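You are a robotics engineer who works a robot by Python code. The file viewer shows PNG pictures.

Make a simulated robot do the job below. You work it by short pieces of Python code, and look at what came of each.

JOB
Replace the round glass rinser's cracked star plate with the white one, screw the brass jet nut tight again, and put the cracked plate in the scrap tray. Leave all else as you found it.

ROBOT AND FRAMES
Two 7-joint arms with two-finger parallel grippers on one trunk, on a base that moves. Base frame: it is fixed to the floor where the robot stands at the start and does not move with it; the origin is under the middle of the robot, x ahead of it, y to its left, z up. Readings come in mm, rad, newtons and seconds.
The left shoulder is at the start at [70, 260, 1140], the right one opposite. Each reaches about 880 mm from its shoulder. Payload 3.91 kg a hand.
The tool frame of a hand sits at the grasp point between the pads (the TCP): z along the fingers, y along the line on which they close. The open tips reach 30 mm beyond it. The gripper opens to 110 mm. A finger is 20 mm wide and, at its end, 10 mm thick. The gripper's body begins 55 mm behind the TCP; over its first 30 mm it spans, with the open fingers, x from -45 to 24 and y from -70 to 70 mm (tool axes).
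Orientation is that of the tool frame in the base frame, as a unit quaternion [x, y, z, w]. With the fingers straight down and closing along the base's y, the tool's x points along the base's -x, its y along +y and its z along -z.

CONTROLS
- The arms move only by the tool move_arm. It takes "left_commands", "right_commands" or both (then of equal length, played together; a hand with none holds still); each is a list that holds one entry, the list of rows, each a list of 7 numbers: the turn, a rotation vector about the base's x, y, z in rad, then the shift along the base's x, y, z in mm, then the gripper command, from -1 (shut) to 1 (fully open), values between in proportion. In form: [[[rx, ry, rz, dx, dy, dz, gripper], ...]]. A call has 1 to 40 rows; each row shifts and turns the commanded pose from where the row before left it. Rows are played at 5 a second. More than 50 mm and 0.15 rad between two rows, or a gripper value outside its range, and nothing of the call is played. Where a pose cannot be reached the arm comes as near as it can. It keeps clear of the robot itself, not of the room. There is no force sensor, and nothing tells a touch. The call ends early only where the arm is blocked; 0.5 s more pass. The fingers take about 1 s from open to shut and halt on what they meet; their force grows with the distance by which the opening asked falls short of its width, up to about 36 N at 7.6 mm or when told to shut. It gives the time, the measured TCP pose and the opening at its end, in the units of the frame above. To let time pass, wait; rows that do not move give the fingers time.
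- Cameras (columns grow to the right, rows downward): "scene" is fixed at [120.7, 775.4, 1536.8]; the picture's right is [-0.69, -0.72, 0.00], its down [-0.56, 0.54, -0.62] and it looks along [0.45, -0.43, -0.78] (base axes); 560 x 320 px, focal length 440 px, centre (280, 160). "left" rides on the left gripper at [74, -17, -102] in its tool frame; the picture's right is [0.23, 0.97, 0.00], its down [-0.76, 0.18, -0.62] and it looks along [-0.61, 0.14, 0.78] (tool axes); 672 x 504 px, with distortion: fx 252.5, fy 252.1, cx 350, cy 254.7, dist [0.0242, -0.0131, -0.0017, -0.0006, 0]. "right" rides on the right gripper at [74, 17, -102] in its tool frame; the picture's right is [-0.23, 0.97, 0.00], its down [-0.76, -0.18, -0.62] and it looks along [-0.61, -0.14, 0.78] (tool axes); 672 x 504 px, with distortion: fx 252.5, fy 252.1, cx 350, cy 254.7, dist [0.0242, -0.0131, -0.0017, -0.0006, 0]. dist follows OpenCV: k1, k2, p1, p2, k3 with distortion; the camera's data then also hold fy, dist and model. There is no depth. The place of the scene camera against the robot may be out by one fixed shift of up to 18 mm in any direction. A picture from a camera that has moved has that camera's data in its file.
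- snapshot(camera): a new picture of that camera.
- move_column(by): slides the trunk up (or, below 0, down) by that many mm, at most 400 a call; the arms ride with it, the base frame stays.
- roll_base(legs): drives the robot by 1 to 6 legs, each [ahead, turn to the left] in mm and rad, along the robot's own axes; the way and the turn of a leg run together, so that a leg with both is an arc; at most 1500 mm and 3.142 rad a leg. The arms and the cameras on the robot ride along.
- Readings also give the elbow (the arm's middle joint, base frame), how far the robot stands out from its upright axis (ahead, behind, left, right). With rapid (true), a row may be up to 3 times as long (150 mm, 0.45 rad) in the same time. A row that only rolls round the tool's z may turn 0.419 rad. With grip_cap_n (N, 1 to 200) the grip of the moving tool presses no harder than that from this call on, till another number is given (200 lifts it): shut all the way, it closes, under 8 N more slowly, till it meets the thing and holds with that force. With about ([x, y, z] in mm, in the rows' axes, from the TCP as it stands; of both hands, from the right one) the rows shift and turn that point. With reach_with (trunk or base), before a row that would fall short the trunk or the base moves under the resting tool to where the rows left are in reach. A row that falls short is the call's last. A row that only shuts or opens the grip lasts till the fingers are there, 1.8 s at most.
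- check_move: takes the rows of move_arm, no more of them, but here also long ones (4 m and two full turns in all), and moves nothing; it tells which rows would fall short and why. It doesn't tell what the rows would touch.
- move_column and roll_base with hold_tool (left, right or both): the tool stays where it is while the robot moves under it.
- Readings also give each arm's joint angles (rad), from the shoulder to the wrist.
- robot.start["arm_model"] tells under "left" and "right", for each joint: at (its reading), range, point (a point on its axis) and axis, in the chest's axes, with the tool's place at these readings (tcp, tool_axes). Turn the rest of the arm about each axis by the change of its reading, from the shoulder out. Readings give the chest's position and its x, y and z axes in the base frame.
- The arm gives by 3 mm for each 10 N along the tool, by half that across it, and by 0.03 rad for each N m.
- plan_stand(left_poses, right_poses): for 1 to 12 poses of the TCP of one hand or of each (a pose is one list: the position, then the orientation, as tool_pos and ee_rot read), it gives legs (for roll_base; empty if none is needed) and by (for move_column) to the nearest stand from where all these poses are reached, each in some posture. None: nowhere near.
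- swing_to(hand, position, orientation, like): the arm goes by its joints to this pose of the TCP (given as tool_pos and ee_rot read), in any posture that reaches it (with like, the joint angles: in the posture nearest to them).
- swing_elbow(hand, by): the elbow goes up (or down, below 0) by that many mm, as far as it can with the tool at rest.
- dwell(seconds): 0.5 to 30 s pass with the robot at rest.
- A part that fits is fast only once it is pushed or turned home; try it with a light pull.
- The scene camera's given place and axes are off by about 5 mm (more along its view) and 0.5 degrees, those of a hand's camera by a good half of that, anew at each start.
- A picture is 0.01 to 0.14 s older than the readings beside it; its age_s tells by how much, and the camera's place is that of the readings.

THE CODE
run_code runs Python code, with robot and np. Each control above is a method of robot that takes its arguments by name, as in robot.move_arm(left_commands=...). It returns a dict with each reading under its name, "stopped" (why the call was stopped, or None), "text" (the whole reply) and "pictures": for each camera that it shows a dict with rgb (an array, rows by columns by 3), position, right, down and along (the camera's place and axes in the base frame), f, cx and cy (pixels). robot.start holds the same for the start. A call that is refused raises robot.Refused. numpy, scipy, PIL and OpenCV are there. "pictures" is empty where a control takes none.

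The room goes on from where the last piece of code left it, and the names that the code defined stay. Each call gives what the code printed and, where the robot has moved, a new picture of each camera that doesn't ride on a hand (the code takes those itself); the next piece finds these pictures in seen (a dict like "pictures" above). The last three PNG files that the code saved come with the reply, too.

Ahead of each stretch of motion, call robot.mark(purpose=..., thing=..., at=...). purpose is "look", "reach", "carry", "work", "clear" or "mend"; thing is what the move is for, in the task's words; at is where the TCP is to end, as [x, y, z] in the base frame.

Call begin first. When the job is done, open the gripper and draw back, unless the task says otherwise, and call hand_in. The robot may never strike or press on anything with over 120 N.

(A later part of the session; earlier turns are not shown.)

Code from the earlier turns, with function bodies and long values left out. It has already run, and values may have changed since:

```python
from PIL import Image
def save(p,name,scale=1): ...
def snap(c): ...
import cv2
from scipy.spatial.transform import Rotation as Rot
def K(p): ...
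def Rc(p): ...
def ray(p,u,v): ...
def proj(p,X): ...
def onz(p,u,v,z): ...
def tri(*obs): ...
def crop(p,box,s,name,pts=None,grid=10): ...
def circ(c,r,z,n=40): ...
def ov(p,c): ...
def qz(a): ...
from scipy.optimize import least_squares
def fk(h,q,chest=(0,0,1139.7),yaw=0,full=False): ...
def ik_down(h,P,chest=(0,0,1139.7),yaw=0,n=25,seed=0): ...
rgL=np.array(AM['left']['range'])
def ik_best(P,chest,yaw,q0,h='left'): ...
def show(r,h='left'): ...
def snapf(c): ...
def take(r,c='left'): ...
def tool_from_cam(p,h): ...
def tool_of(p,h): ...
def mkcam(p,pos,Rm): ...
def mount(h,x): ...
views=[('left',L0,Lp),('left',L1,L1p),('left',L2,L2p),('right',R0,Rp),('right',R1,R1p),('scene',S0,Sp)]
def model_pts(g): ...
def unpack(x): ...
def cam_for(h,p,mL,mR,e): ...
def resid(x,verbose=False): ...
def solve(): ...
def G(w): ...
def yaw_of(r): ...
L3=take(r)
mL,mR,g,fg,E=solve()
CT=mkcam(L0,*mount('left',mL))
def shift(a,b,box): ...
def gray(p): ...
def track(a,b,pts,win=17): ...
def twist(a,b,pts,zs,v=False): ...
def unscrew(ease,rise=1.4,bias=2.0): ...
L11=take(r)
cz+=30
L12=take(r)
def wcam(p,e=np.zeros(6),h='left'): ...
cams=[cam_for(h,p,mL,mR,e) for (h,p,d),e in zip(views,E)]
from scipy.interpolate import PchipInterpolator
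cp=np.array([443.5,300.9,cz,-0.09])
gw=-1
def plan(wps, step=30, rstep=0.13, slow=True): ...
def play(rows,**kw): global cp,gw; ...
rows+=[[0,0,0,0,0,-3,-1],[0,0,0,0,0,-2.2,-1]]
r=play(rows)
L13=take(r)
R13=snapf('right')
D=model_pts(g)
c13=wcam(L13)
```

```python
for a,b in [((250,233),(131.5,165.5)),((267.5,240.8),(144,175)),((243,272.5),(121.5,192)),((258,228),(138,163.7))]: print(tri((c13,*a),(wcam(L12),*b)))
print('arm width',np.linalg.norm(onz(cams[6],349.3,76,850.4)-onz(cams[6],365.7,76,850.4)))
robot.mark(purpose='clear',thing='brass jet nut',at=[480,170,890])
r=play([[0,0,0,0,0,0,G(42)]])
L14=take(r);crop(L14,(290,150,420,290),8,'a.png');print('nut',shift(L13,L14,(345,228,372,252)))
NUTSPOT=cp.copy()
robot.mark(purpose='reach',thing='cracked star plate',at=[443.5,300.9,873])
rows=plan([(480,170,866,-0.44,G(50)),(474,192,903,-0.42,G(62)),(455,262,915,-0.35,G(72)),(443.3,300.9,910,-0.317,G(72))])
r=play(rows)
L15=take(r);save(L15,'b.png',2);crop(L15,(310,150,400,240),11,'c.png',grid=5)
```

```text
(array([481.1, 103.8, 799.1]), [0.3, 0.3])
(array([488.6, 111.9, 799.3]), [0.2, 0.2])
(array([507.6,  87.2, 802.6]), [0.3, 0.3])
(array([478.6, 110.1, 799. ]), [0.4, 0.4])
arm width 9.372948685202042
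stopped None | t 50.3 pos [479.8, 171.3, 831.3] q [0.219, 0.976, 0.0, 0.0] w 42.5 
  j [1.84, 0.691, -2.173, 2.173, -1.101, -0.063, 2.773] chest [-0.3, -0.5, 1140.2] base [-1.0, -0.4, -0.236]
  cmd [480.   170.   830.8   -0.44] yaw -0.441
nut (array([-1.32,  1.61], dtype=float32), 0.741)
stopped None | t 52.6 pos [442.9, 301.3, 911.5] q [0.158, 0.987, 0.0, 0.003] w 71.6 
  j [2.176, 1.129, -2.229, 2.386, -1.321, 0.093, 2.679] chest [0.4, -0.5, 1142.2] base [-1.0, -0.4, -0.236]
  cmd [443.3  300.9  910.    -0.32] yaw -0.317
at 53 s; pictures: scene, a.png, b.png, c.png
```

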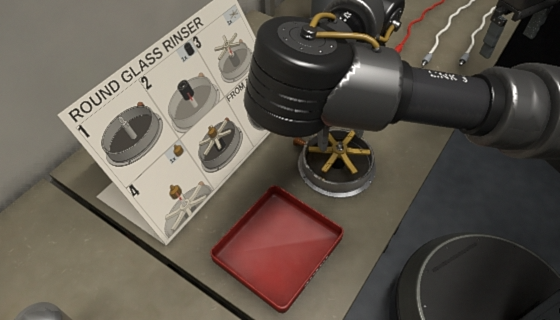

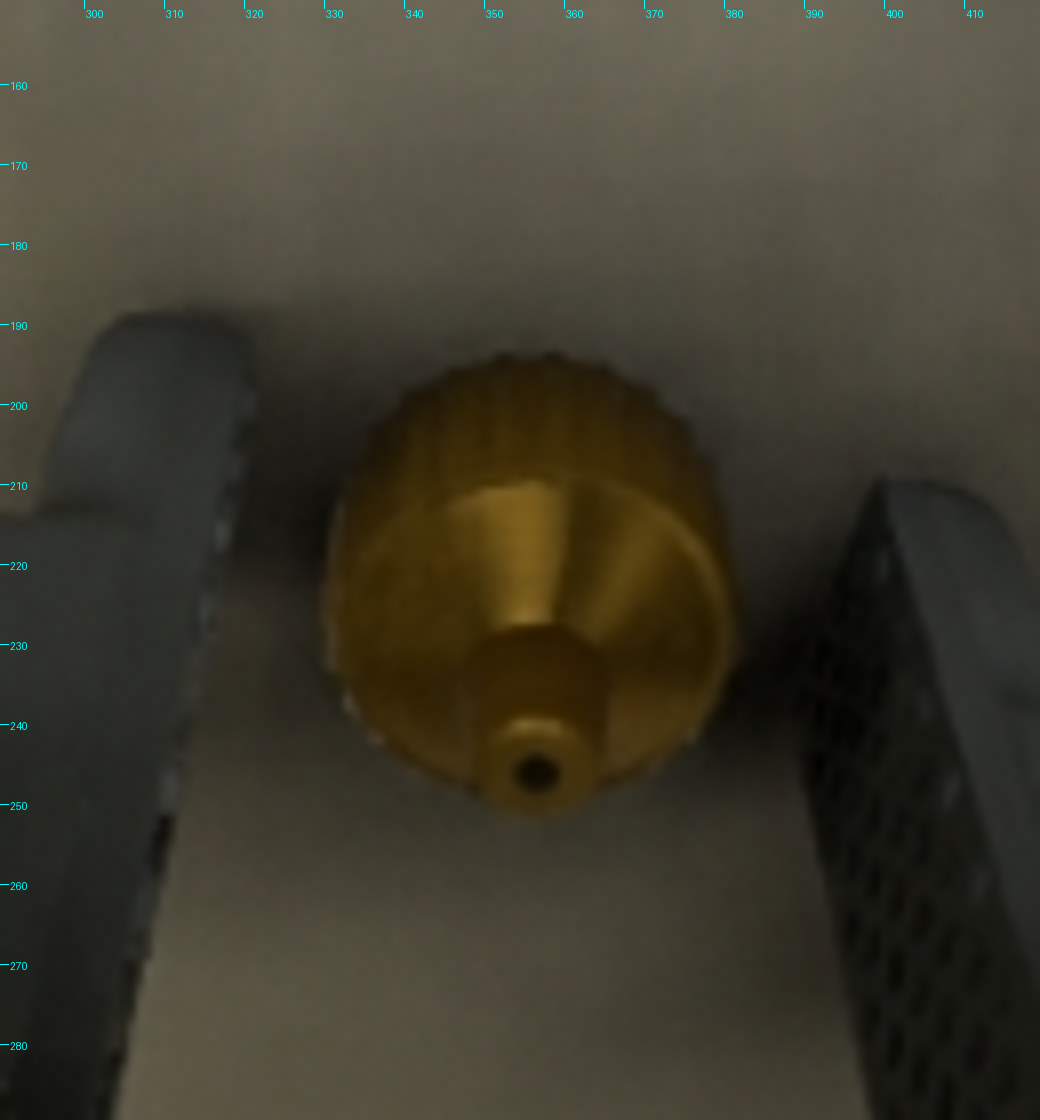

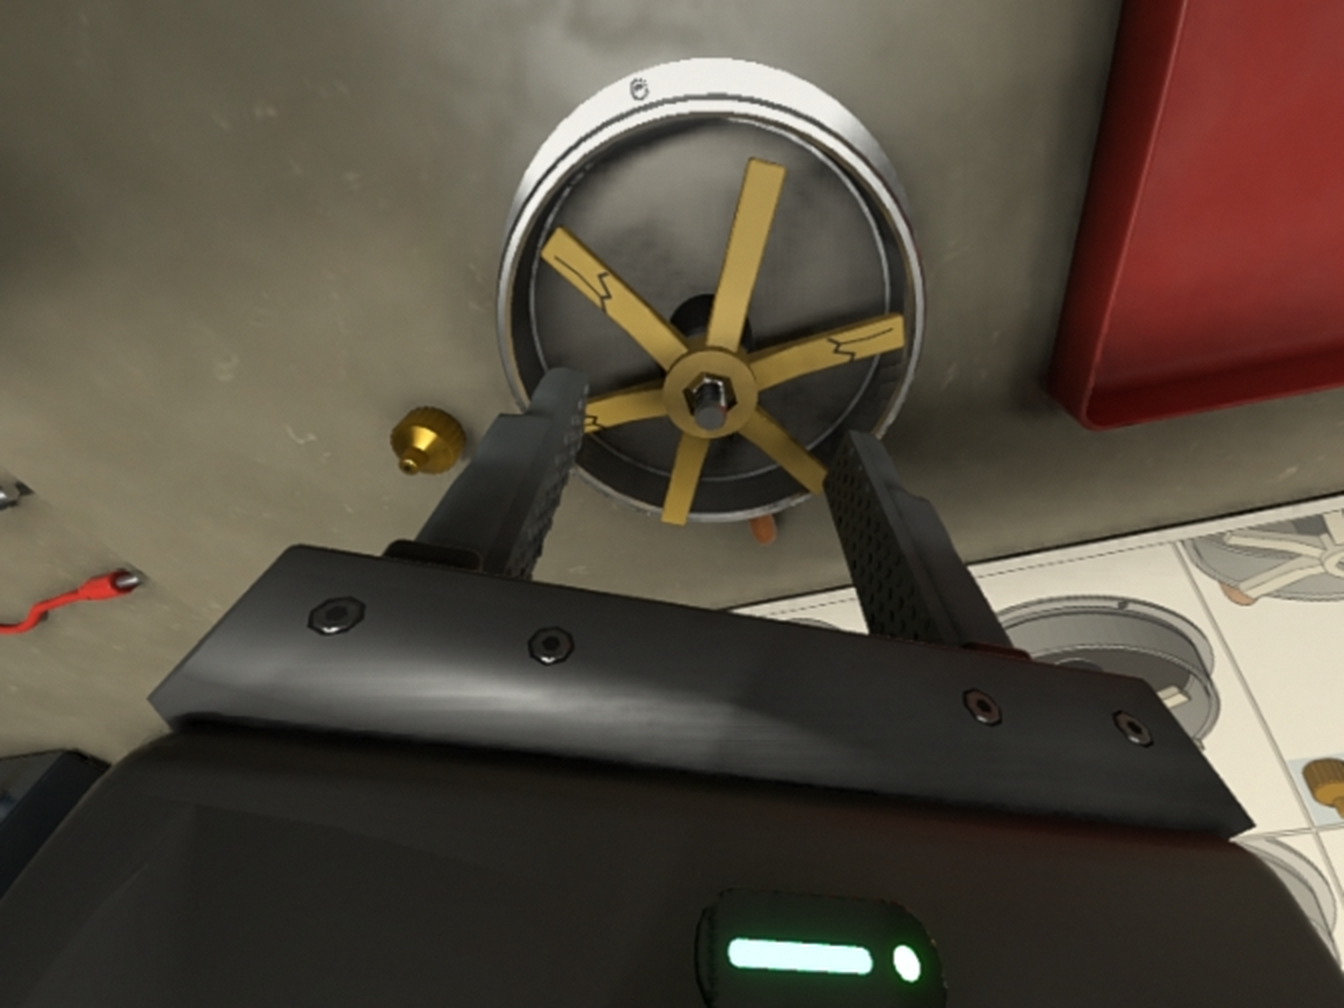

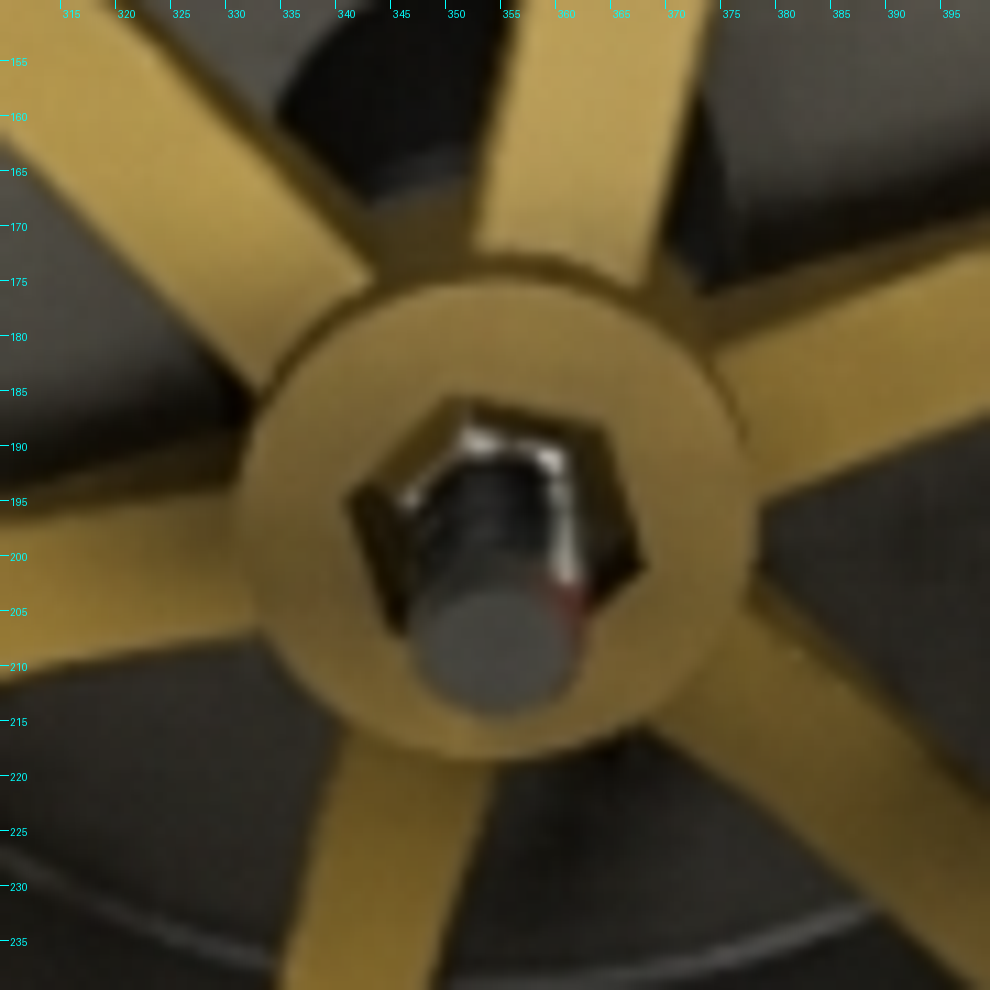

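```python
from scipy.ndimage import map_coordinates,gaussian_filter
def star_model(x,arms,sg):
    # x: cx,cy,z,ang,tiltx,tilty,slope,halfw,R ; sg=+1 when z is up, -1 in tool frame
    P=[];N=[]
    for k in arms:
        a=x[3]+k*np.pi/3;e=np.array([np.cos(a),np.sin(a)]);n=np.array([-e[1],e[0]])
        for s in (1,-1):
            for rr in np.linspace(36,58,8):
                P.append(np.r_[e*rr+s*n*x[7],sg*x[6]*(x[8]-rr)]);N.append(np.r_[s*n,0])
        for t in (-2.5,-1,1,2.5):
            P.append(np.r_[e*x[8]+t*n,0]);N.append(np.r_[e,0])
    R=Rot.from_rotvec([x[4],x[5],0]).as_matrix()
    return np.array(P)@R.T+x[:3],np.array(N)@R.T
def fit_star(c,img,x0,arms,sg,free=(0,1,2,3),chan='y',srch=(5,3,2,2),name=None,prior=None):
    I=img.astype(float);I=(I[...,0]+I[...,1])/2 if chan=='w' else (I[...,0]+I[...,1])/2-0.8*I[...,2]
    x=np.array(x0,float);free=list(free)
    for w in srch:
        P,N=star_model(x,arms,sg);u=proj(c,P);T=np.cross(N,[0,0,1]);tt=proj(c,P+T*.5)-u;tt/=np.linalg.norm(tt,axis=1)[:,None]
        n=np.c_[-tt[:,1],tt[:,0]];n*=np.sign(((proj(c,P+N*.5)-u)*n).sum(1))[:,None]
        ts=np.arange(-w,w+.01,.1);S=u[:,None]+ts[None,:,None]*n[:,None]
        def smp(S): return map_coordinates(I,[S[...,1],S[...,0]],order=3,mode='nearest')
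        gr=smp(S-.7*n[:,None])-smp(S+.7*n[:,None]);k=gr.argmax(1);mag=gr.max(1)
        ok=(mag>8)&(k>0)&(k<len(ts)-1);tg=u+ts[k][:,None]*n
        def f(y):
            z=x.copy();z[free]=y;rr=((proj(c,star_model(z,arms,sg)[0])-tg)*n).sum(1)[ok]
            return rr
        s=least_squares(f,x[free],loss='cauchy',f_scale=.3,x_scale='jac');x[free]=s.x
    print('fit',x.round(3),'n',ok.sum(),'med',np.median(np.abs(s.fun)).round(2))
    if name:
        u=proj(c,star_model(x,range(6),sg)[0]);lo=np.maximum(u.min(0)-10,0).astype(int);hi=(u.max(0)+10).astype(int)
        crop(dict(rgb=img),(lo[0],lo[1],hi[0],hi[1]),max(2,int(1100/(hi-lo).max())),name,u)
    return x
x15=fit_star(CT,L15['rgb'],[0,0,60.5,0,0,0,0,4.7,61.7],[0,1,3,5],-1,free=(0,1,2,3,7),name='a.png')
x15b=fit_star(CT,L15['rgb'],x15,[0,1,3,5],-1,free=(0,1,2,3,6,7),srch=(2,2))
zh=x15[2]-9.3
print('hex',[onz(CT,u,v,zh).round(1).tolist() for u,v in [(351,185.2),(364.3,188),(368.5,201.3),(345.3,207),(340.6,194.8)]])
print('hub',[onz(CT,u,v,zh).round(1).tolist() for u,v in [(355,174.8),(378.3,198),(354,218.8),(331,197)]])
print('stem top',[onz(CT,354.7,209,z).round(1).tolist() for z in (36,38,40,42)])
```

```text
fit [-0.018 -1.107 60.075  0.003  0.     0.     0.     4.882 61.7  ] n 79 med 0.11
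fit [-0.014 -1.109 59.992  0.003  0.     0.    -0.004  4.878 61.7  ] n 79 med 0.11
hex [[8.0, -5.3, 50.8], [8.1, 3.1, 50.8], [0.1, 8.1, 50.8], [-7.2, -5.4, 50.8], [0.4, -10.1, 50.8]]
hub [[14.8, -4.4, 50.8], [3.7, 13.5, 50.8], [-14.4, 2.1, 50.8], [-2.5, -15.7, 50.8]]
stem top [[0.4, -1.2, 36.0], [-0.6, -1.0, 38.0], [-1.6, -0.7, 40.0], [-2.7, -0.4, 42.0]]
at 53 s; pictures: a.png
```

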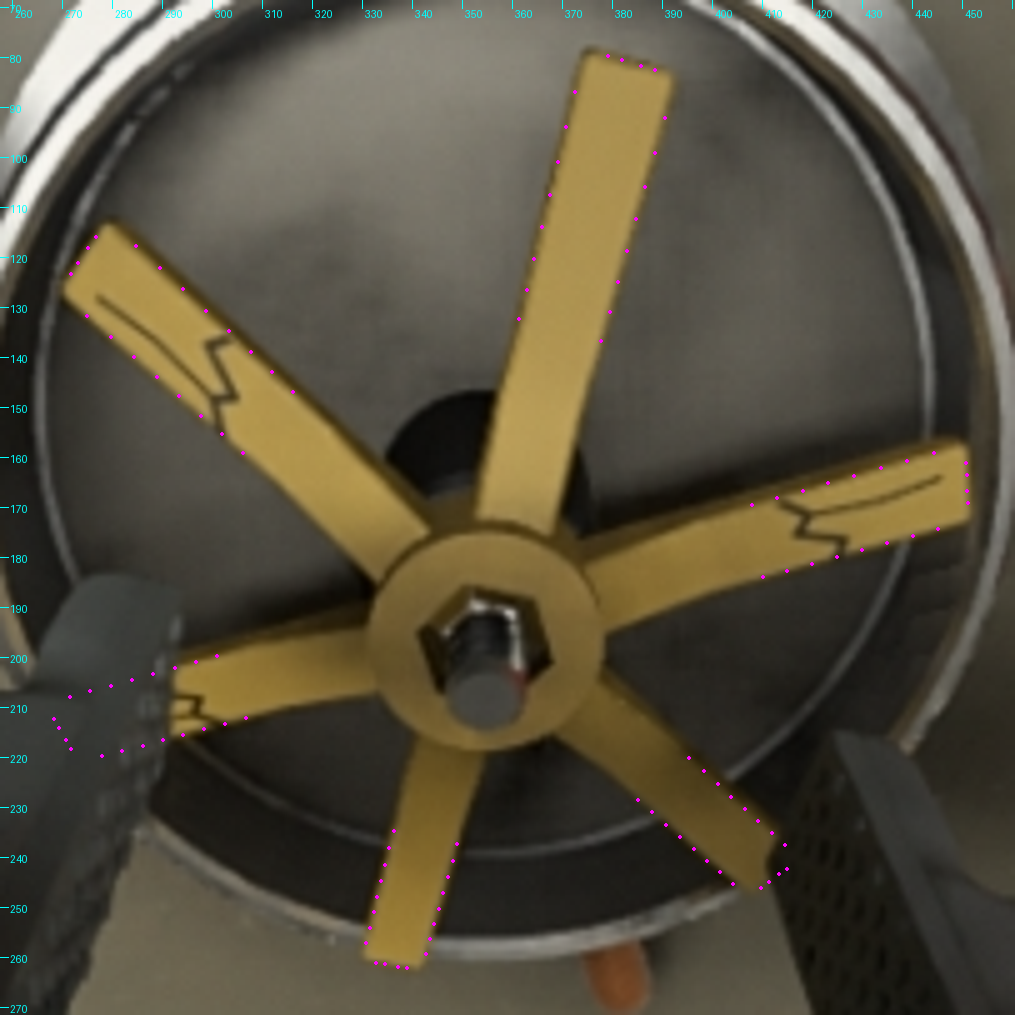

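```python
def t2w(v,yaw): # tool xy -> world xy
    return np.array([-np.cos(yaw)*v[0]-np.sin(yaw)*v[1],-np.sin(yaw)*v[0]+np.cos(yaw)*v[1]])
d=t2w(x15[:2],cp[3]);STEM=cp[:2]+d;print(STEM)
robot.mark(purpose='reach',thing='cracked star plate',at=[*STEM,872.5])
rows=[[0,0,0,d[0],d[1],-14,G(70)],[0,0,0,0,0,-16,G(68)],[0,0,0,0,0,-7.5,G(68)],[0,0,0,0,0,0,G(68)],[0,0,0,0,0,0,-1]]
r=play(rows,grip_cap_n=22)
L16=take(r);crop(L16,(220,70,500,320),4,'a.png')
x16=fit_star(CT,L16['rgb'],[0,0,22.6,0,0,0,0,4.85,61.7],[0,1,3,5],-1,free=(0,1,2,3),name='b.png')
```

```text
[442.9723103  299.84289301]
stopped None | t 58.6 pos [443.0, 301.0, 871.7] q [0.159, 0.987, 0.001, 0.001] w 52.6 
  j [2.053, 1.117, -2.246, 2.353, -1.262, -0.017, 2.656] chest [0.4, -0.6, 1142.1] base [-1.0, -0.4, -0.236]
  cmd [442.97 299.84 872.5   -0.32] yaw -0.319
fit [-0.325 -0.017 21.96   0.001  0.     0.     0.     4.85  61.7  ] n 80 med 0.11
at 59 s; pictures: scene, a.png, b.png
```

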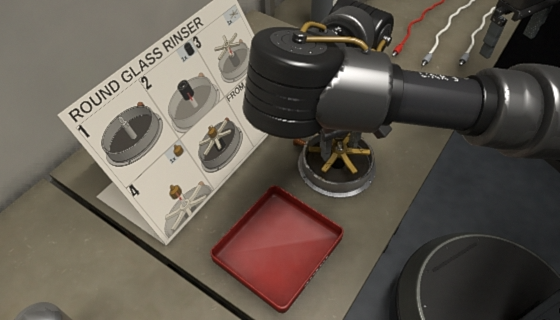

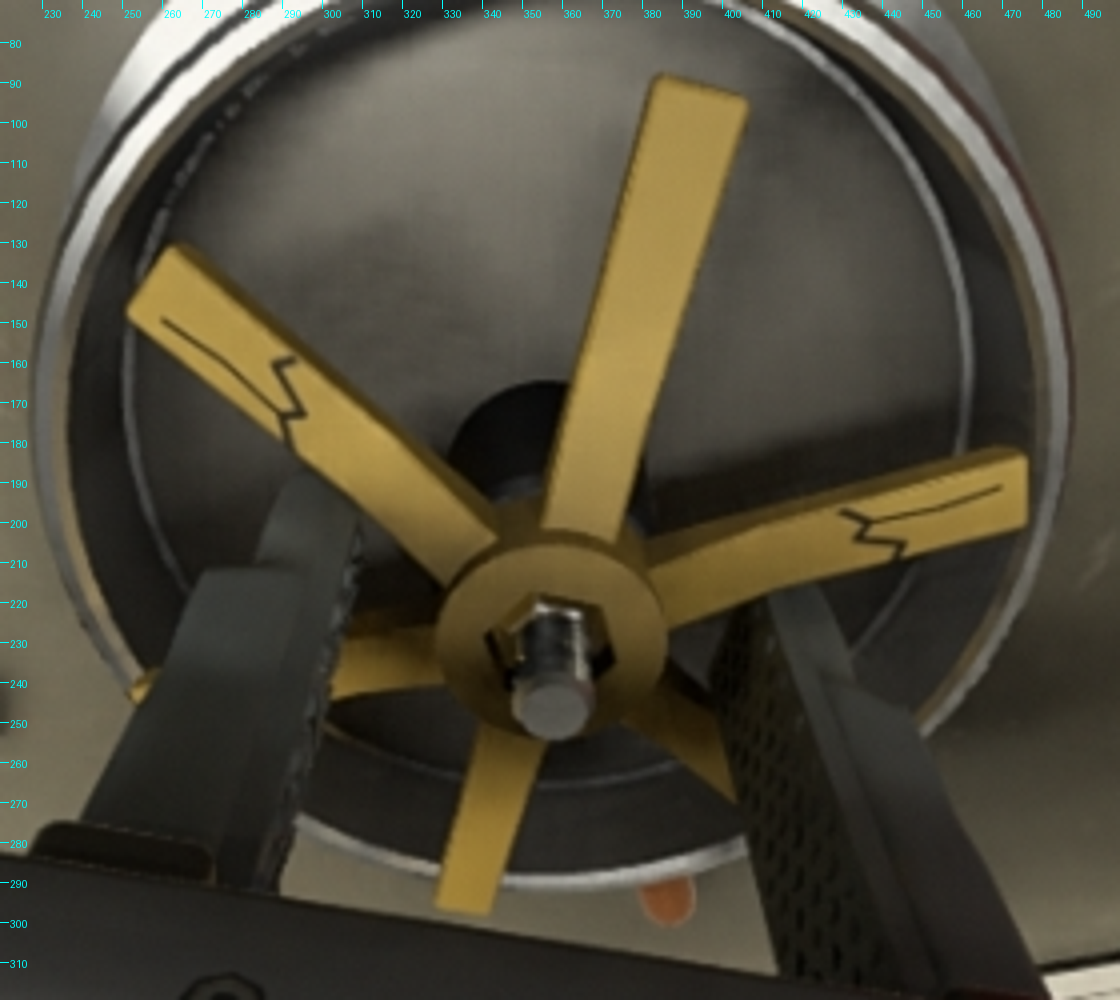

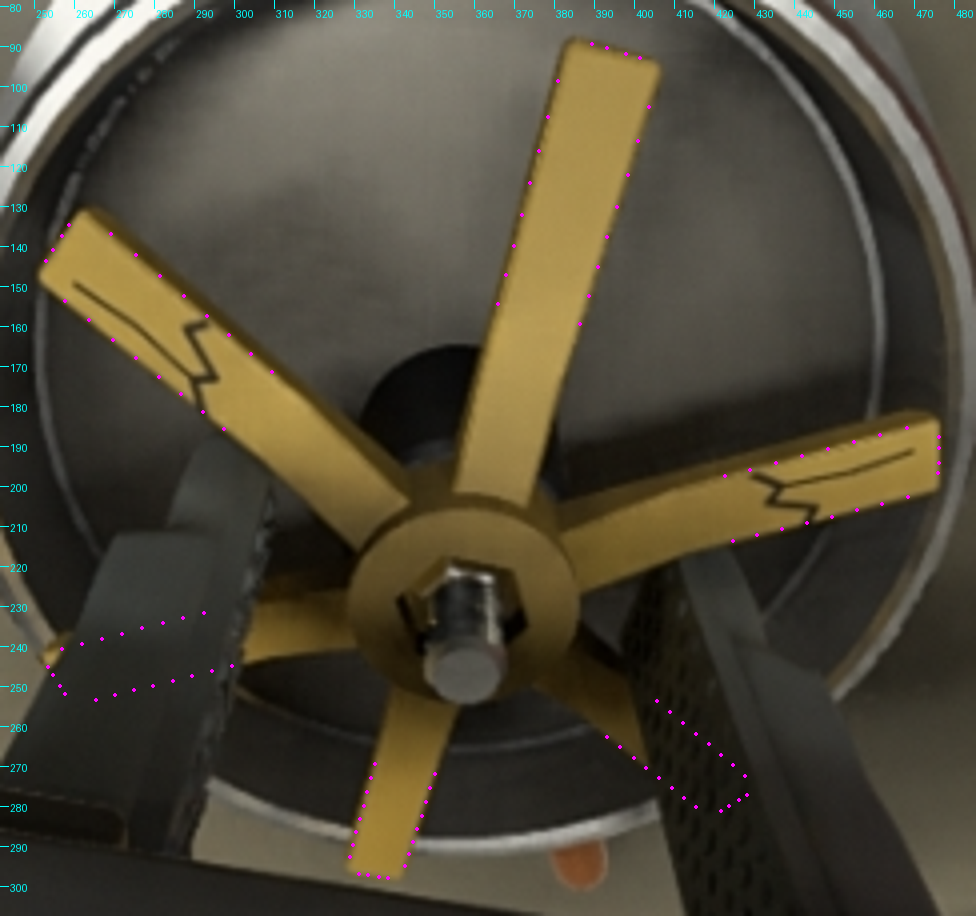

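```python
robot.mark(purpose='carry',thing='cracked star plate',at=[400,520,835])
r=play([[0,0,0,0,0,4,-1],[0,0,0,0,0,8,-1],[0,0,0,0,0,14,-1],[0,0,0,0,0,16,-1]])
L17=take(r);crop(L17,(220,70,500,320),4,'a.png')
x17=fit_star(CT,L17['rgb'],x16,[0,1,3,5],-1,free=(0,1,2,3))
TC=np.array([onz(cams[0],u,v,830) for u,v in [(319,12),(494,33),(445,184),(318,172)]]);print(TC.round(),TC.mean(0))
# unwarp the near wall of the tray from the scene picture
cs=cams[5];a,b=TC[0],TC[1]
tt,zz=np.meshgrid(np.linspace(1,0,900),np.linspace(835,795,200))
W=np.stack([a[0]+(b[0]-a[0])*tt,a[1]+(b[1]-a[1])*tt,zz],-1).reshape(-1,3);uv=proj(cs,W).reshape(200,900,2).astype(np.float32)
im=np.mean([cv2.remap(snap('scene')['rgb'],uv[...,0],uv[...,1],cv2.INTER_CUBIC) for _ in range(3)],0)
Image.fromarray(np.clip(im*1.6,0,255).astype(np.uint8)).save('b.png')
crop(L17,(325,150,390,215),14,'c.png',grid=5)
```

```text
stopped None | t 60.2 pos [443.8, 300.5, 915.0] q [0.159, 0.987, 0.001, 0.0] w 52.6 
  j [2.164, 1.127, -2.192, 2.388, -1.346, 0.112, 2.688] chest [0.5, -0.6, 1142.1] base [-1.0, -0.4, -0.236]
  cmd [442.97 299.84 914.5   -0.32] yaw -0.319
fit [-0.349 -0.031 22.024  0.001  0.     0.     0.     4.85  61.7  ] n 80 med 0.15
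[[321. 420. 830.]
 [294. 605. 830.]
 [462. 632. 830.]
 [487. 444. 830.]] [391.22985165 525.12867266 830.        ]
at 62 s; pictures: scene, a.png, b.png, c.png
```

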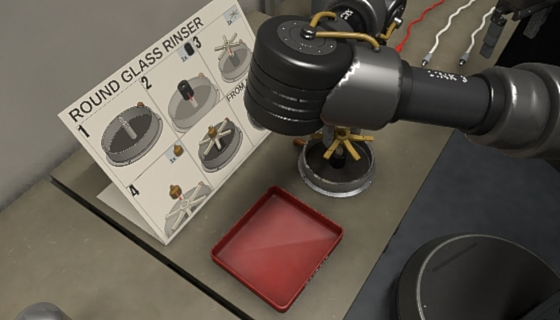

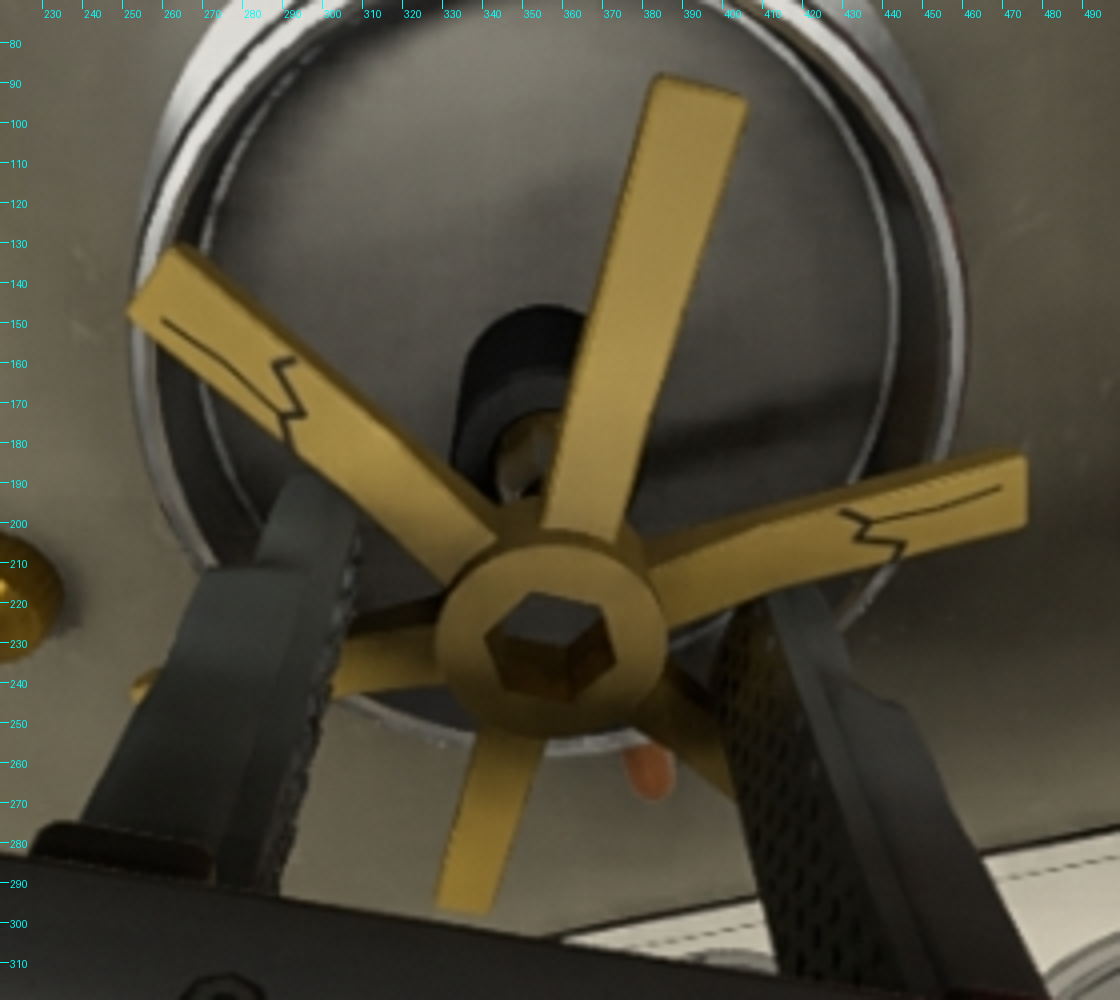

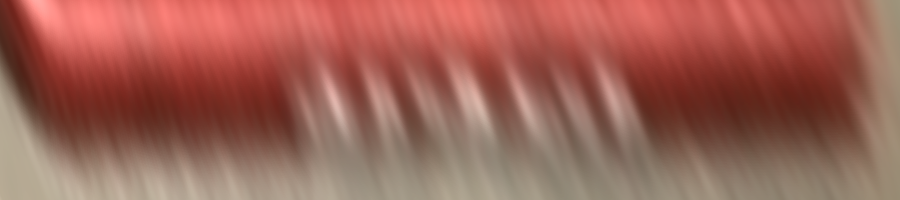

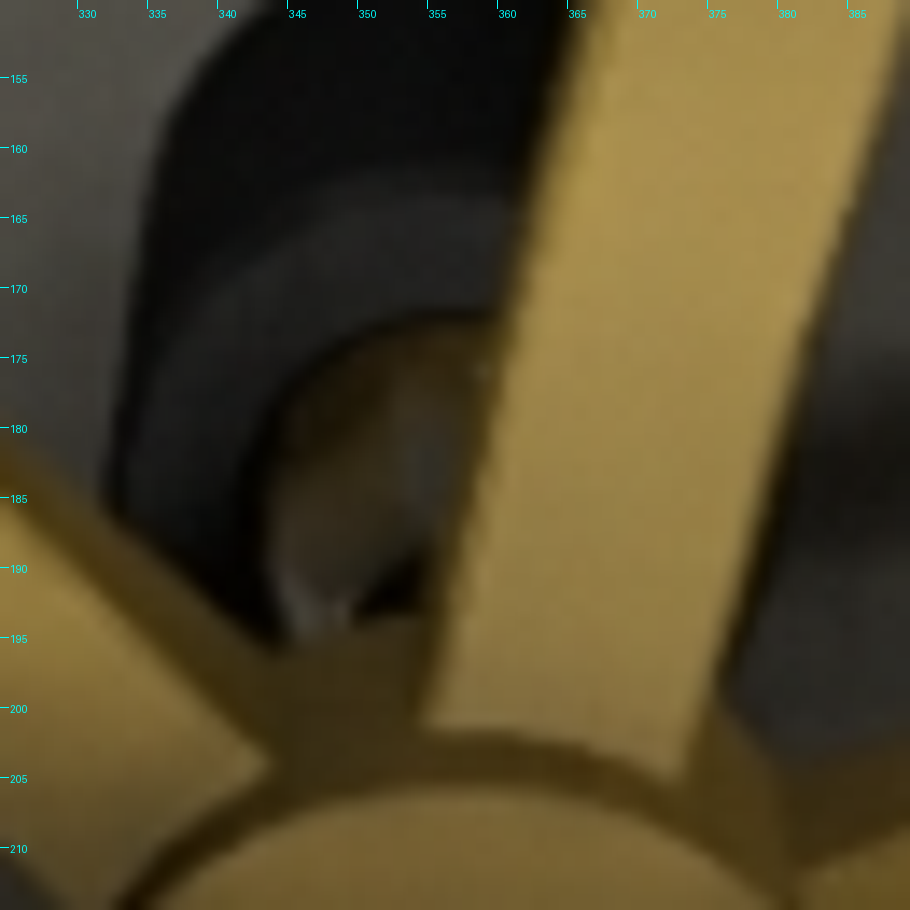

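```python
PRE=cp.copy()
rows=plan([(432,380,916,-0.317,-1),(408,480,903,-0.317,-1),(398,518,872,-0.317,-1),(398,518,840,-0.317,-1)])+[[0,0,0,0,0,-4,-1],[0,0,0,0,0,-2,-1]]
c=robot.check_move(left_commands=[[[float(v) for v in w] for w in rows]]);print(c['text'])
if 'every row' in c['text']:
    robot.mark(purpose='carry',thing='cracked star plate',at=[398,518,834])
    r=play(rows);L18=take(r);save(L18,'a.png',2)
    x18=fit_star(CT,L18['rgb'],x16,[0,1,3,5],-1,free=(0,1,2,3),chan='w')
```

```text
left hand would fall short: row 5, 6, 7, 8, 9 (row 5: joint 3, 5 at its end (1 is at the shoulder); short by 28.0 mm and 0.0 rad; another posture of the arm reaches the last pose; with reach_with the robot looks for a place from which the rows are in reach)
at 64 s; pictures: scene
```

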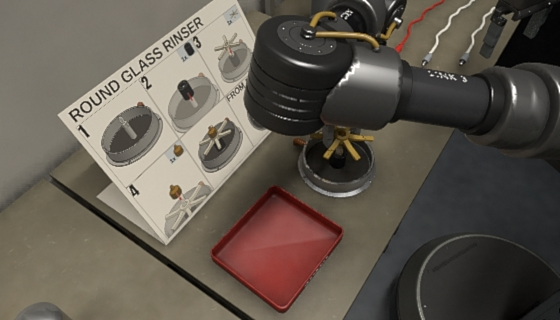

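```python
BY=-0.239
def manifold(P,zc=1141,axis=(0,0,-1),n=60):
    out=[];rng=np.random.default_rng(1)
    for j5 in np.arange(-1.45,1.3,0.15):
        sols=[]
        for k in range(8):
            q0=np.r_[rng.uniform(-1,2.9),rng.uniform(-.3,2.5),rng.uniform(-2.5,2.5),2.0,0.0]
            def f(y):
                p,T=fk('left',[y[0],y[1],y[2],y[3],j5,y[4],0],(0,0,zc),BY);return np.r_[(p-P)/10,(T[:,2]-axis)*30]
            s=least_squares(f,q0,method='lm',max_nfev=150)
            y=(s.x+np.pi)%(2*np.pi)-np.pi;q=np.array([y[0],y[1],y[2],y[3],j5,y[4]])
            if np.linalg.norm(s.fun)<.02 and (q>rgL[:6,0]-.2).all() and (q<rgL[:6,1]+.2).all() and not any(np.abs(q-o).max()<.05 for o in sols): sols.append(q)
        for q in sols: print(q.round(2),fk('left',list(q)+[0],(0,0,zc),BY,True)[2][3].round())
for P in ([398,518,834],[412,440,912]):
    print(P);manifold(np.array(P))
```

```text
[398, 518, 834]
[ 1.65  1.74 -1.79  2.02 -1.45 -0.07] [ 186.  611. 1131.]
[ 1.06  1.74 -1.33  2.03 -1.3  -0.04] [ 192.  610. 1165.]
[ 0.59  1.78 -0.98  2.04 -1.15 -0.01] [ 202.  604. 1197.]
[ 0.27  1.85 -0.8   2.05 -1.    0.02] [ 216.  596. 1226.]
[ 0.06  1.92 -0.71  2.06 -0.85  0.04] [ 232.  584. 1253.]
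[ 3.04  1.14  2.47  2.07 -0.7   0.06] [ 250.  569. 1277.]
[-0.1   2.   -0.67  2.07 -0.7   0.06] [ 250.  569. 1277.]
[-0.24  2.07 -0.67  2.07 -0.55  0.07] [ 271.  552. 1297.]
[ 2.9   1.07  2.47  2.07 -0.55  0.07] [ 271.  552. 1296.]
[-0.36  2.15 -0.68  2.07 -0.4   0.08] [ 293.  533. 1312.]
[ 2.79  0.99  2.46  2.07 -0.4   0.08] [ 293.  533. 1312.]
[-0.46  2.23 -0.71  2.08 -0.25  0.09] [ 317.  512. 1322.]
[ 2.68  0.92  2.43  2.08 -0.25  0.09] [ 317.  512. 1322.]
[ 2.58  0.84  2.39  2.08 -0.1   0.09] [ 341.  490. 1328.]
[-0.56  2.3  -0.75  2.08 -0.1   0.09] [ 341.  490. 1328.]
[-0.66  2.37 -0.79  2.08  0.05  0.09] [ 365.  467. 1329.]
[2.48 0.77 2.35 2.08 0.05 0.09] [ 365.  467. 1329.]
[-0.76  2.43 -0.84  2.08  0.2   0.09] [ 388.  444. 1325.]
[2.38 0.71 2.3  2.08 0.2  0.09] [ 388.  444. 1325.]
[-0.85  2.5  -0.9   2.07  0.35  0.08] [ 411.  422. 1316.]
[2.29 0.65 2.24 2.07 0.35 0.08] [ 411.  422. 1316.]
[2.19 0.59 2.18 2.07 0.5  0.07] [ 432.  400. 1302.]
[-0.95  2.55 -0.96  2.07  0.5   0.07] [ 432.  400. 1302.]
[2.1  0.53 2.12 2.07 0.65 0.06] [ 451.  380. 1284.]
[-1.04  2.61 -1.02  2.07  0.65  0.06] [ 450.  379. 1284.]
[2.   0.49 2.05 2.06 0.8  0.04] [ 467.  361. 1262.]
[-1.14  2.65 -1.09  2.06  0.8   0.04] [ 467.  361. 1262.]
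[-1.24  2.7  -1.16  2.05  0.95  0.02] [ 481.  344. 1236.]
[1.9  0.44 1.98 2.05 0.95 0.02] [ 481.  345. 1236.]
[ 1.8   0.41  1.9   2.05  1.1  -0.  ] [ 491.  331. 1207.]
[-1.34  2.73 -1.24  2.05  1.1  -0.  ] [ 491.  331. 1207.]
[ 1.7   0.38  1.83  2.04  1.25 -0.03] [ 498.  320. 1176.]
[412, 440, 912]
[ 0.19  1.74 -0.21  2.27 -1.45  0.12] [ 236.  595. 1203.]
[ 0.09  1.84 -0.23  2.27 -1.3   0.12] [ 237.  587. 1237.]
[ 0.01  1.94 -0.26  2.27 -1.15  0.13] [ 241.  576. 1269.]
[-0.06  2.03 -0.31  2.27 -1.    0.13] [ 248.  560. 1299.]
[-0.12  2.13 -0.36  2.27 -0.85  0.13] [ 257.  542. 1326.]
[-0.19  2.22 -0.42  2.27 -0.7   0.14] [ 270.  520. 1350.]
[ 2.95  0.92  2.72  2.27 -0.7   0.14] [ 270.  520. 1350.]
[-0.26  2.31 -0.48  2.27 -0.55  0.14] [ 284.  496. 1370.]
[ 2.88  0.83  2.66  2.27 -0.55  0.14] [ 284.  496. 1370.]
[-0.33  2.4  -0.54  2.27 -0.4   0.14] [ 301.  470. 1386.]
[ 2.81  0.74  2.6   2.27 -0.4   0.14] [ 301.  470. 1386.]
[-0.4   2.48 -0.6   2.27 -0.25  0.14] [ 319.  443. 1397.]
[ 2.74  0.66  2.54  2.27 -0.25  0.14] [ 319.  443. 1397.]
[ 2.67  0.58  2.47  2.28 -0.1   0.14] [ 338.  415. 1403.]
[-0.47  2.56 -0.67  2.28 -0.1   0.14] [ 338.  415. 1403.]
[-0.55  2.64 -0.74  2.28  0.05  0.14] [ 358.  387. 1404.]
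[2.59 0.5  2.4  2.28 0.05 0.14] [ 358.  387. 1404.]
[-0.63  2.71 -0.82  2.28  0.2   0.14] [ 379.  360. 1400.]
[2.52 0.43 2.32 2.28 0.2  0.14] [ 379.  360. 1400.]
[2.43 0.37 2.24 2.27 0.35 0.14] [ 399.  333. 1390.]
[2.35 0.31 2.16 2.27 0.5  0.14] [ 418.  309. 1376.]
[2.26 0.26 2.07 2.27 0.65 0.14] [ 437.  287. 1358.]
[2.17 0.21 1.98 2.27 0.8  0.13] [ 454.  267. 1335.]
[2.07 0.18 1.89 2.27 0.95 0.13] [ 470.  251. 1309.]
[1.97 0.15 1.8  2.27 1.1  0.13] [ 483.  238. 1279.]
at 64 s; pictures: none, as the robot has not moved
```

```python
def chk(rows): return robot.check_move(left_commands=[[[float(v) for v in w] for w in rows]])['text']
y=-0.317
opts={
'low':[(460,350,912,y,-1),(465,400,885,y,-1),(440,470,872,y,-1),(405,515,866,y,-1),(405,515,834,y,-1)],
'out':[(480,350,912,y,-1),(495,410,885,y,-1),(465,490,872,y,-1),(405,525,866,y,-1),(405,525,834,y,-1)],
'out2':[(480,350,912,y,-1),(500,410,880,y,-1),(480,500,870,y,-1),(402,545,866,y,-1),(402,545,834,y,-1)]}
for k,w in opts.items():
    rows=plan(w);print(k,len(rows),chk(rows))
    for dz in (60,120):
        print('  trunk+',dz,chk([[0,0,0,0,0,-dz,-1]]+rows))
```

```text
low 12 left hand would fall short: row 7, 8, 9, 10 (row 7: joint 3, 5 at its end (1 is at the shoulder); short by 13.0 mm and 0.0 rad; another posture of the arm reaches the last pose; with reach_with the robot looks for a place from which the rows are in reach)
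  trunk+ 60 every row is in reach
  trunk+ 120 every row is in reach
out 13 left hand would fall short: row 8, 9, 10, 11 (row 8: joint 3, 5 at its end (1 is at the shoulder); short by 10.0 mm and 0.0 rad; another posture of the arm reaches the last pose; with reach_with the robot looks for a place from which the rows are in reach)
  trunk+ 60 every row is in reach
  trunk+ 120 every row is in reach
out2 14 left hand would fall short: row 9, 10, 11, 12 (row 9: joint 3, 5 at its end (1 is at the shoulder); short by 16.0 mm and 0.0 rad; another posture of the arm reaches the last pose; with reach_with the robot looks for a place from which the rows are in reach)
  trunk+ 60 every row is in reach
  trunk+ 120 every row is in reach
at 66 s; pictures: scene
```

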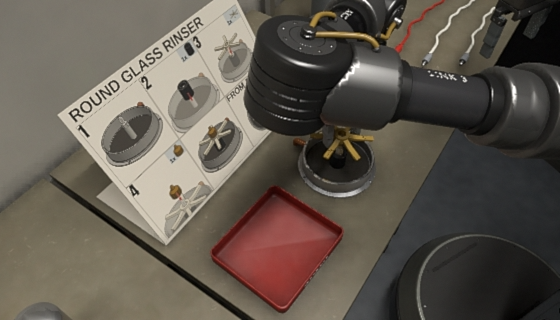

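```python
def lin(wps):
    W=np.vstack([cp]+[np.array(w[:4],float) for w in wps]);return [[0,0,d[3],*d[:3],-1] for d in np.diff(W,axis=0)]
route=[(440,380,905,y),(420,470,880,y),(400,518,866,y),(400,518,834,y),(400,518,866,y),(440,440,885,y),(500,330,915,y),(580,190,915,-.4),(700,125,890,-.42),(740,119,870,-.42),(740,119,830,-.42),(740,119,860,-.42),(600,160,900,-.4),(443,300,915,y),(443,300,872,y)]
for dz in (50,65,80,100):
    print(dz,chk([[0,0,0,0,0,-dz,-1]]+lin(route)))
```

```text
50 every row is in reach
65 every row is in reach
80 every row is in reach
100 every row is in reach
at 69 s; pictures: scene
```

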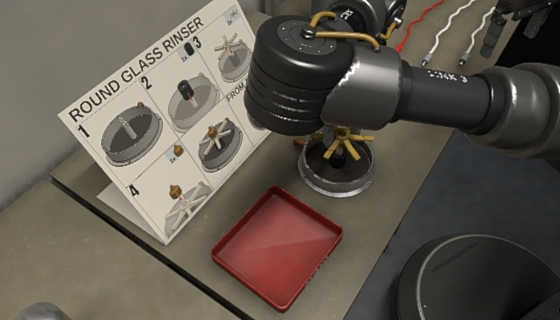

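```python
robot.mark(purpose='carry',thing='cracked star plate',at=[400,518,834])
r=robot.move_column(by=65,hold_tool='left');show(r)
L17b=take(r);print(tool_of(L17b,'left')[0],tool_of(L17,'left')[0])
rows=plan([(440,380,908,y,-1),(420,470,884,y,-1),(400,518,866,y,-1),(400,518,840,y,-1)])+[[0,0,0,0,0,-3.5,-1],[0,0,0,0,0,-2,-1]]
t=chk(rows);print(t)
if 'every row' in t and abs(r['left_tool_pos'][2]-915)<4:
    r=play(rows);L18=take(r);save(L18,'a.png',2)
    x18=fit_star(CT,L18['rgb'],x16,[0,1,3,5],-1,free=(0,1,2,3),chan='w')
```

```text
stopped None | t 70.4 pos [444.0, 300.9, 913.8] q [0.159, 0.987, 0.001, 0.001] w 52.6 
  j [2.002, 1.103, -2.278, 2.334, -1.211, -0.075, 2.641] chest [-0.2, -0.3, 1202.2] base [-1.0, -0.4, -0.236]
[443.94108971 300.34459261 914.35247613] [444.36995498 300.17186504 915.50848152]
every row is in reach
stopped None | t 73.6 pos [401.1, 517.9, 832.6] q [0.159, 0.987, 0.001, 0.0] w 52.6 
  j [1.712, 1.689, -2.126, 1.927, -1.187, -0.157, 1.703] chest [0.3, 0.1, 1211.6] base [-1.0, -0.4, -0.236]
  cmd [400.   518.   834.5   -0.32] yaw -0.319
fit [-0.63   0.064 22.498  0.001  0.     0.     0.     4.85  61.7  ] n 80 med 0.1
at 74 s; pictures: scene, a.png
```

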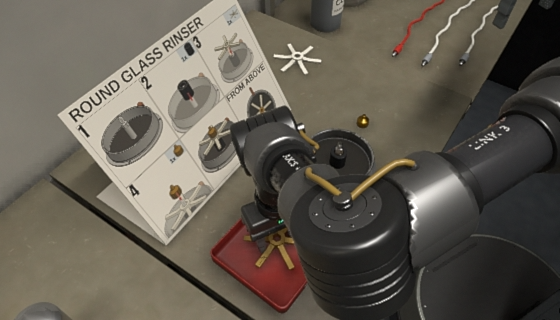

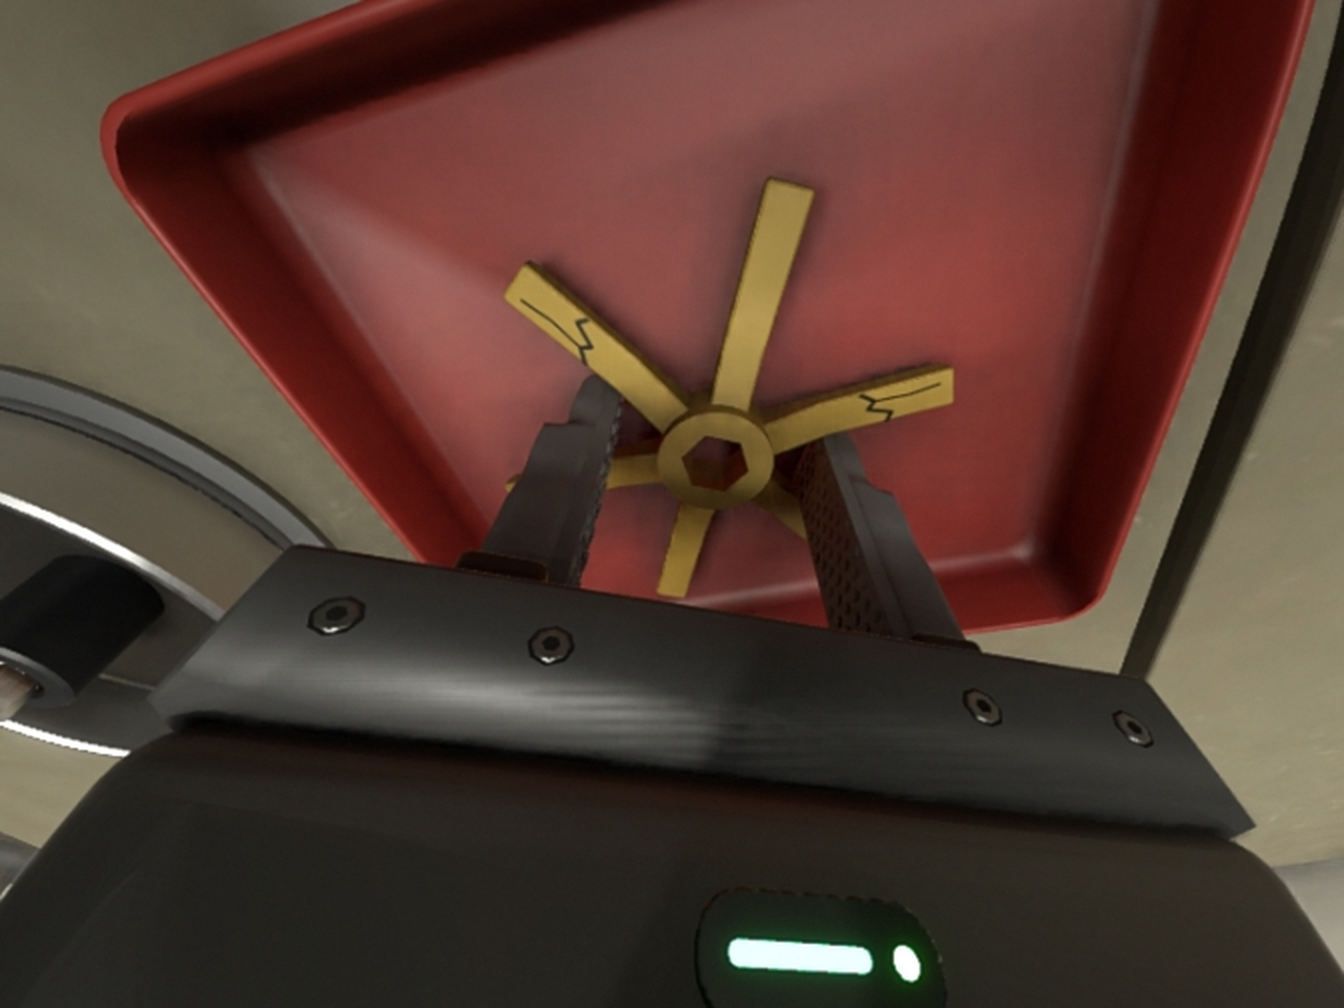

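```python
c3=cams[6]
tp=[onz(c3,u,v,806) for u,v in [(9,196),(82.5,228),(110,271.5),(76.5,286.3),(15,264)]];print(np.array(tp).round(1))
cw=(tp[1]+tp[4])/2;aw=np.arctan2(*(tp[1]-tp[4])[1::-1])
xw=fit_star(c3,L3['rgb'],[cw[0],cw[1],806,aw,0,0,0,4.85,61.7],[0,1,3,4,5],1,chan='w',name='a.png')
print(np.degrees(xw[3])%60)
hz=xw[2]+8.8
H=np.array([onz(c3,u,v,hz) for u,v in [(30.5,246.3),(38.5,246.7),(47.7,252.7),(48,258.3),(39,257.2),(30.5,251.2)]]);Hc=H.mean(0)
print(Hc.round(1),np.degrees(np.arctan2(H[:,1]-Hc[1],H[:,0]-Hc[0])).round()%60,np.linalg.norm(H-Hc,axis=1).round(1))
wy=(xw[3]%(np.pi/3))-np.pi/3;print(wy)
rows=[[0,0,0,0,0,0,G(68)]]
old=cp.copy();gw=G(68)
rows+=plan([(400,518,864,y,G(70)),(432,450,895,y,G(72)),(500,325,925,-.35,G(72)),(600,185,915,-.4,G(72)),(705,128,890,wy,G(72)),(xw[0],xw[1],868,wy,G(72))],step=42)
t=chk(rows);print(len(rows),t)
if 'every row' in t:
    robot.mark(purpose='clear',thing='cracked star plate',at=[400,518,864])
    r=play(rows[:1])
    robot.mark(purpose='reach',thing='white star plate',at=[xw[0],xw[1],831])
    r=play(rows[1:]);L19=take(r);save(L19,'b.png',2)
```

```text
[[689.1  81.1 806. ]
 [682.5 141.6 806. ]
 [731.9 177.  806. ]
 [788.4 152.2 806. ]
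 [795.4  91.2 806. ]]
fit [740.401 116.077 805.321   2.718   0.      0.      0.      4.85   61.7  ] n 100 med 0.11
35.73643419313237
[740.1 116.2 814.1] [7. 8. 8. 6. 5. 4.] [8.5 8.8 9.1 9.2 8.9 8.8]
-0.4234791116041545
18 every row is in reach
stopped None | t 76.4 pos [400.5, 519.5, 834.9] q [0.159, 0.987, 0.001, 0.001] w 67.6 
  j [1.712, 1.691, -2.122, 1.927, -1.19, -0.157, 1.703] chest [-0.0, 0.2, 1211.6] base [-1.0, -0.4, -0.236]
  cmd [400.   518.   834.5   -0.32] yaw -0.319
stopped None | t 80.3 pos [741.0, 115.8, 868.2] q [0.211, 0.977, 0.0, 0.0] w 71.5 
  j [1.559, 0.148, -2.281, 0.548, -1.138, 0.585, 1.923] chest [0.9, -0.3, 1213.0] base [-1.0, -0.4, -0.236]
  cmd [740.4  116.08 868.    -0.42] yaw -0.425
at 80 s; pictures: scene, a.png, b.png
```

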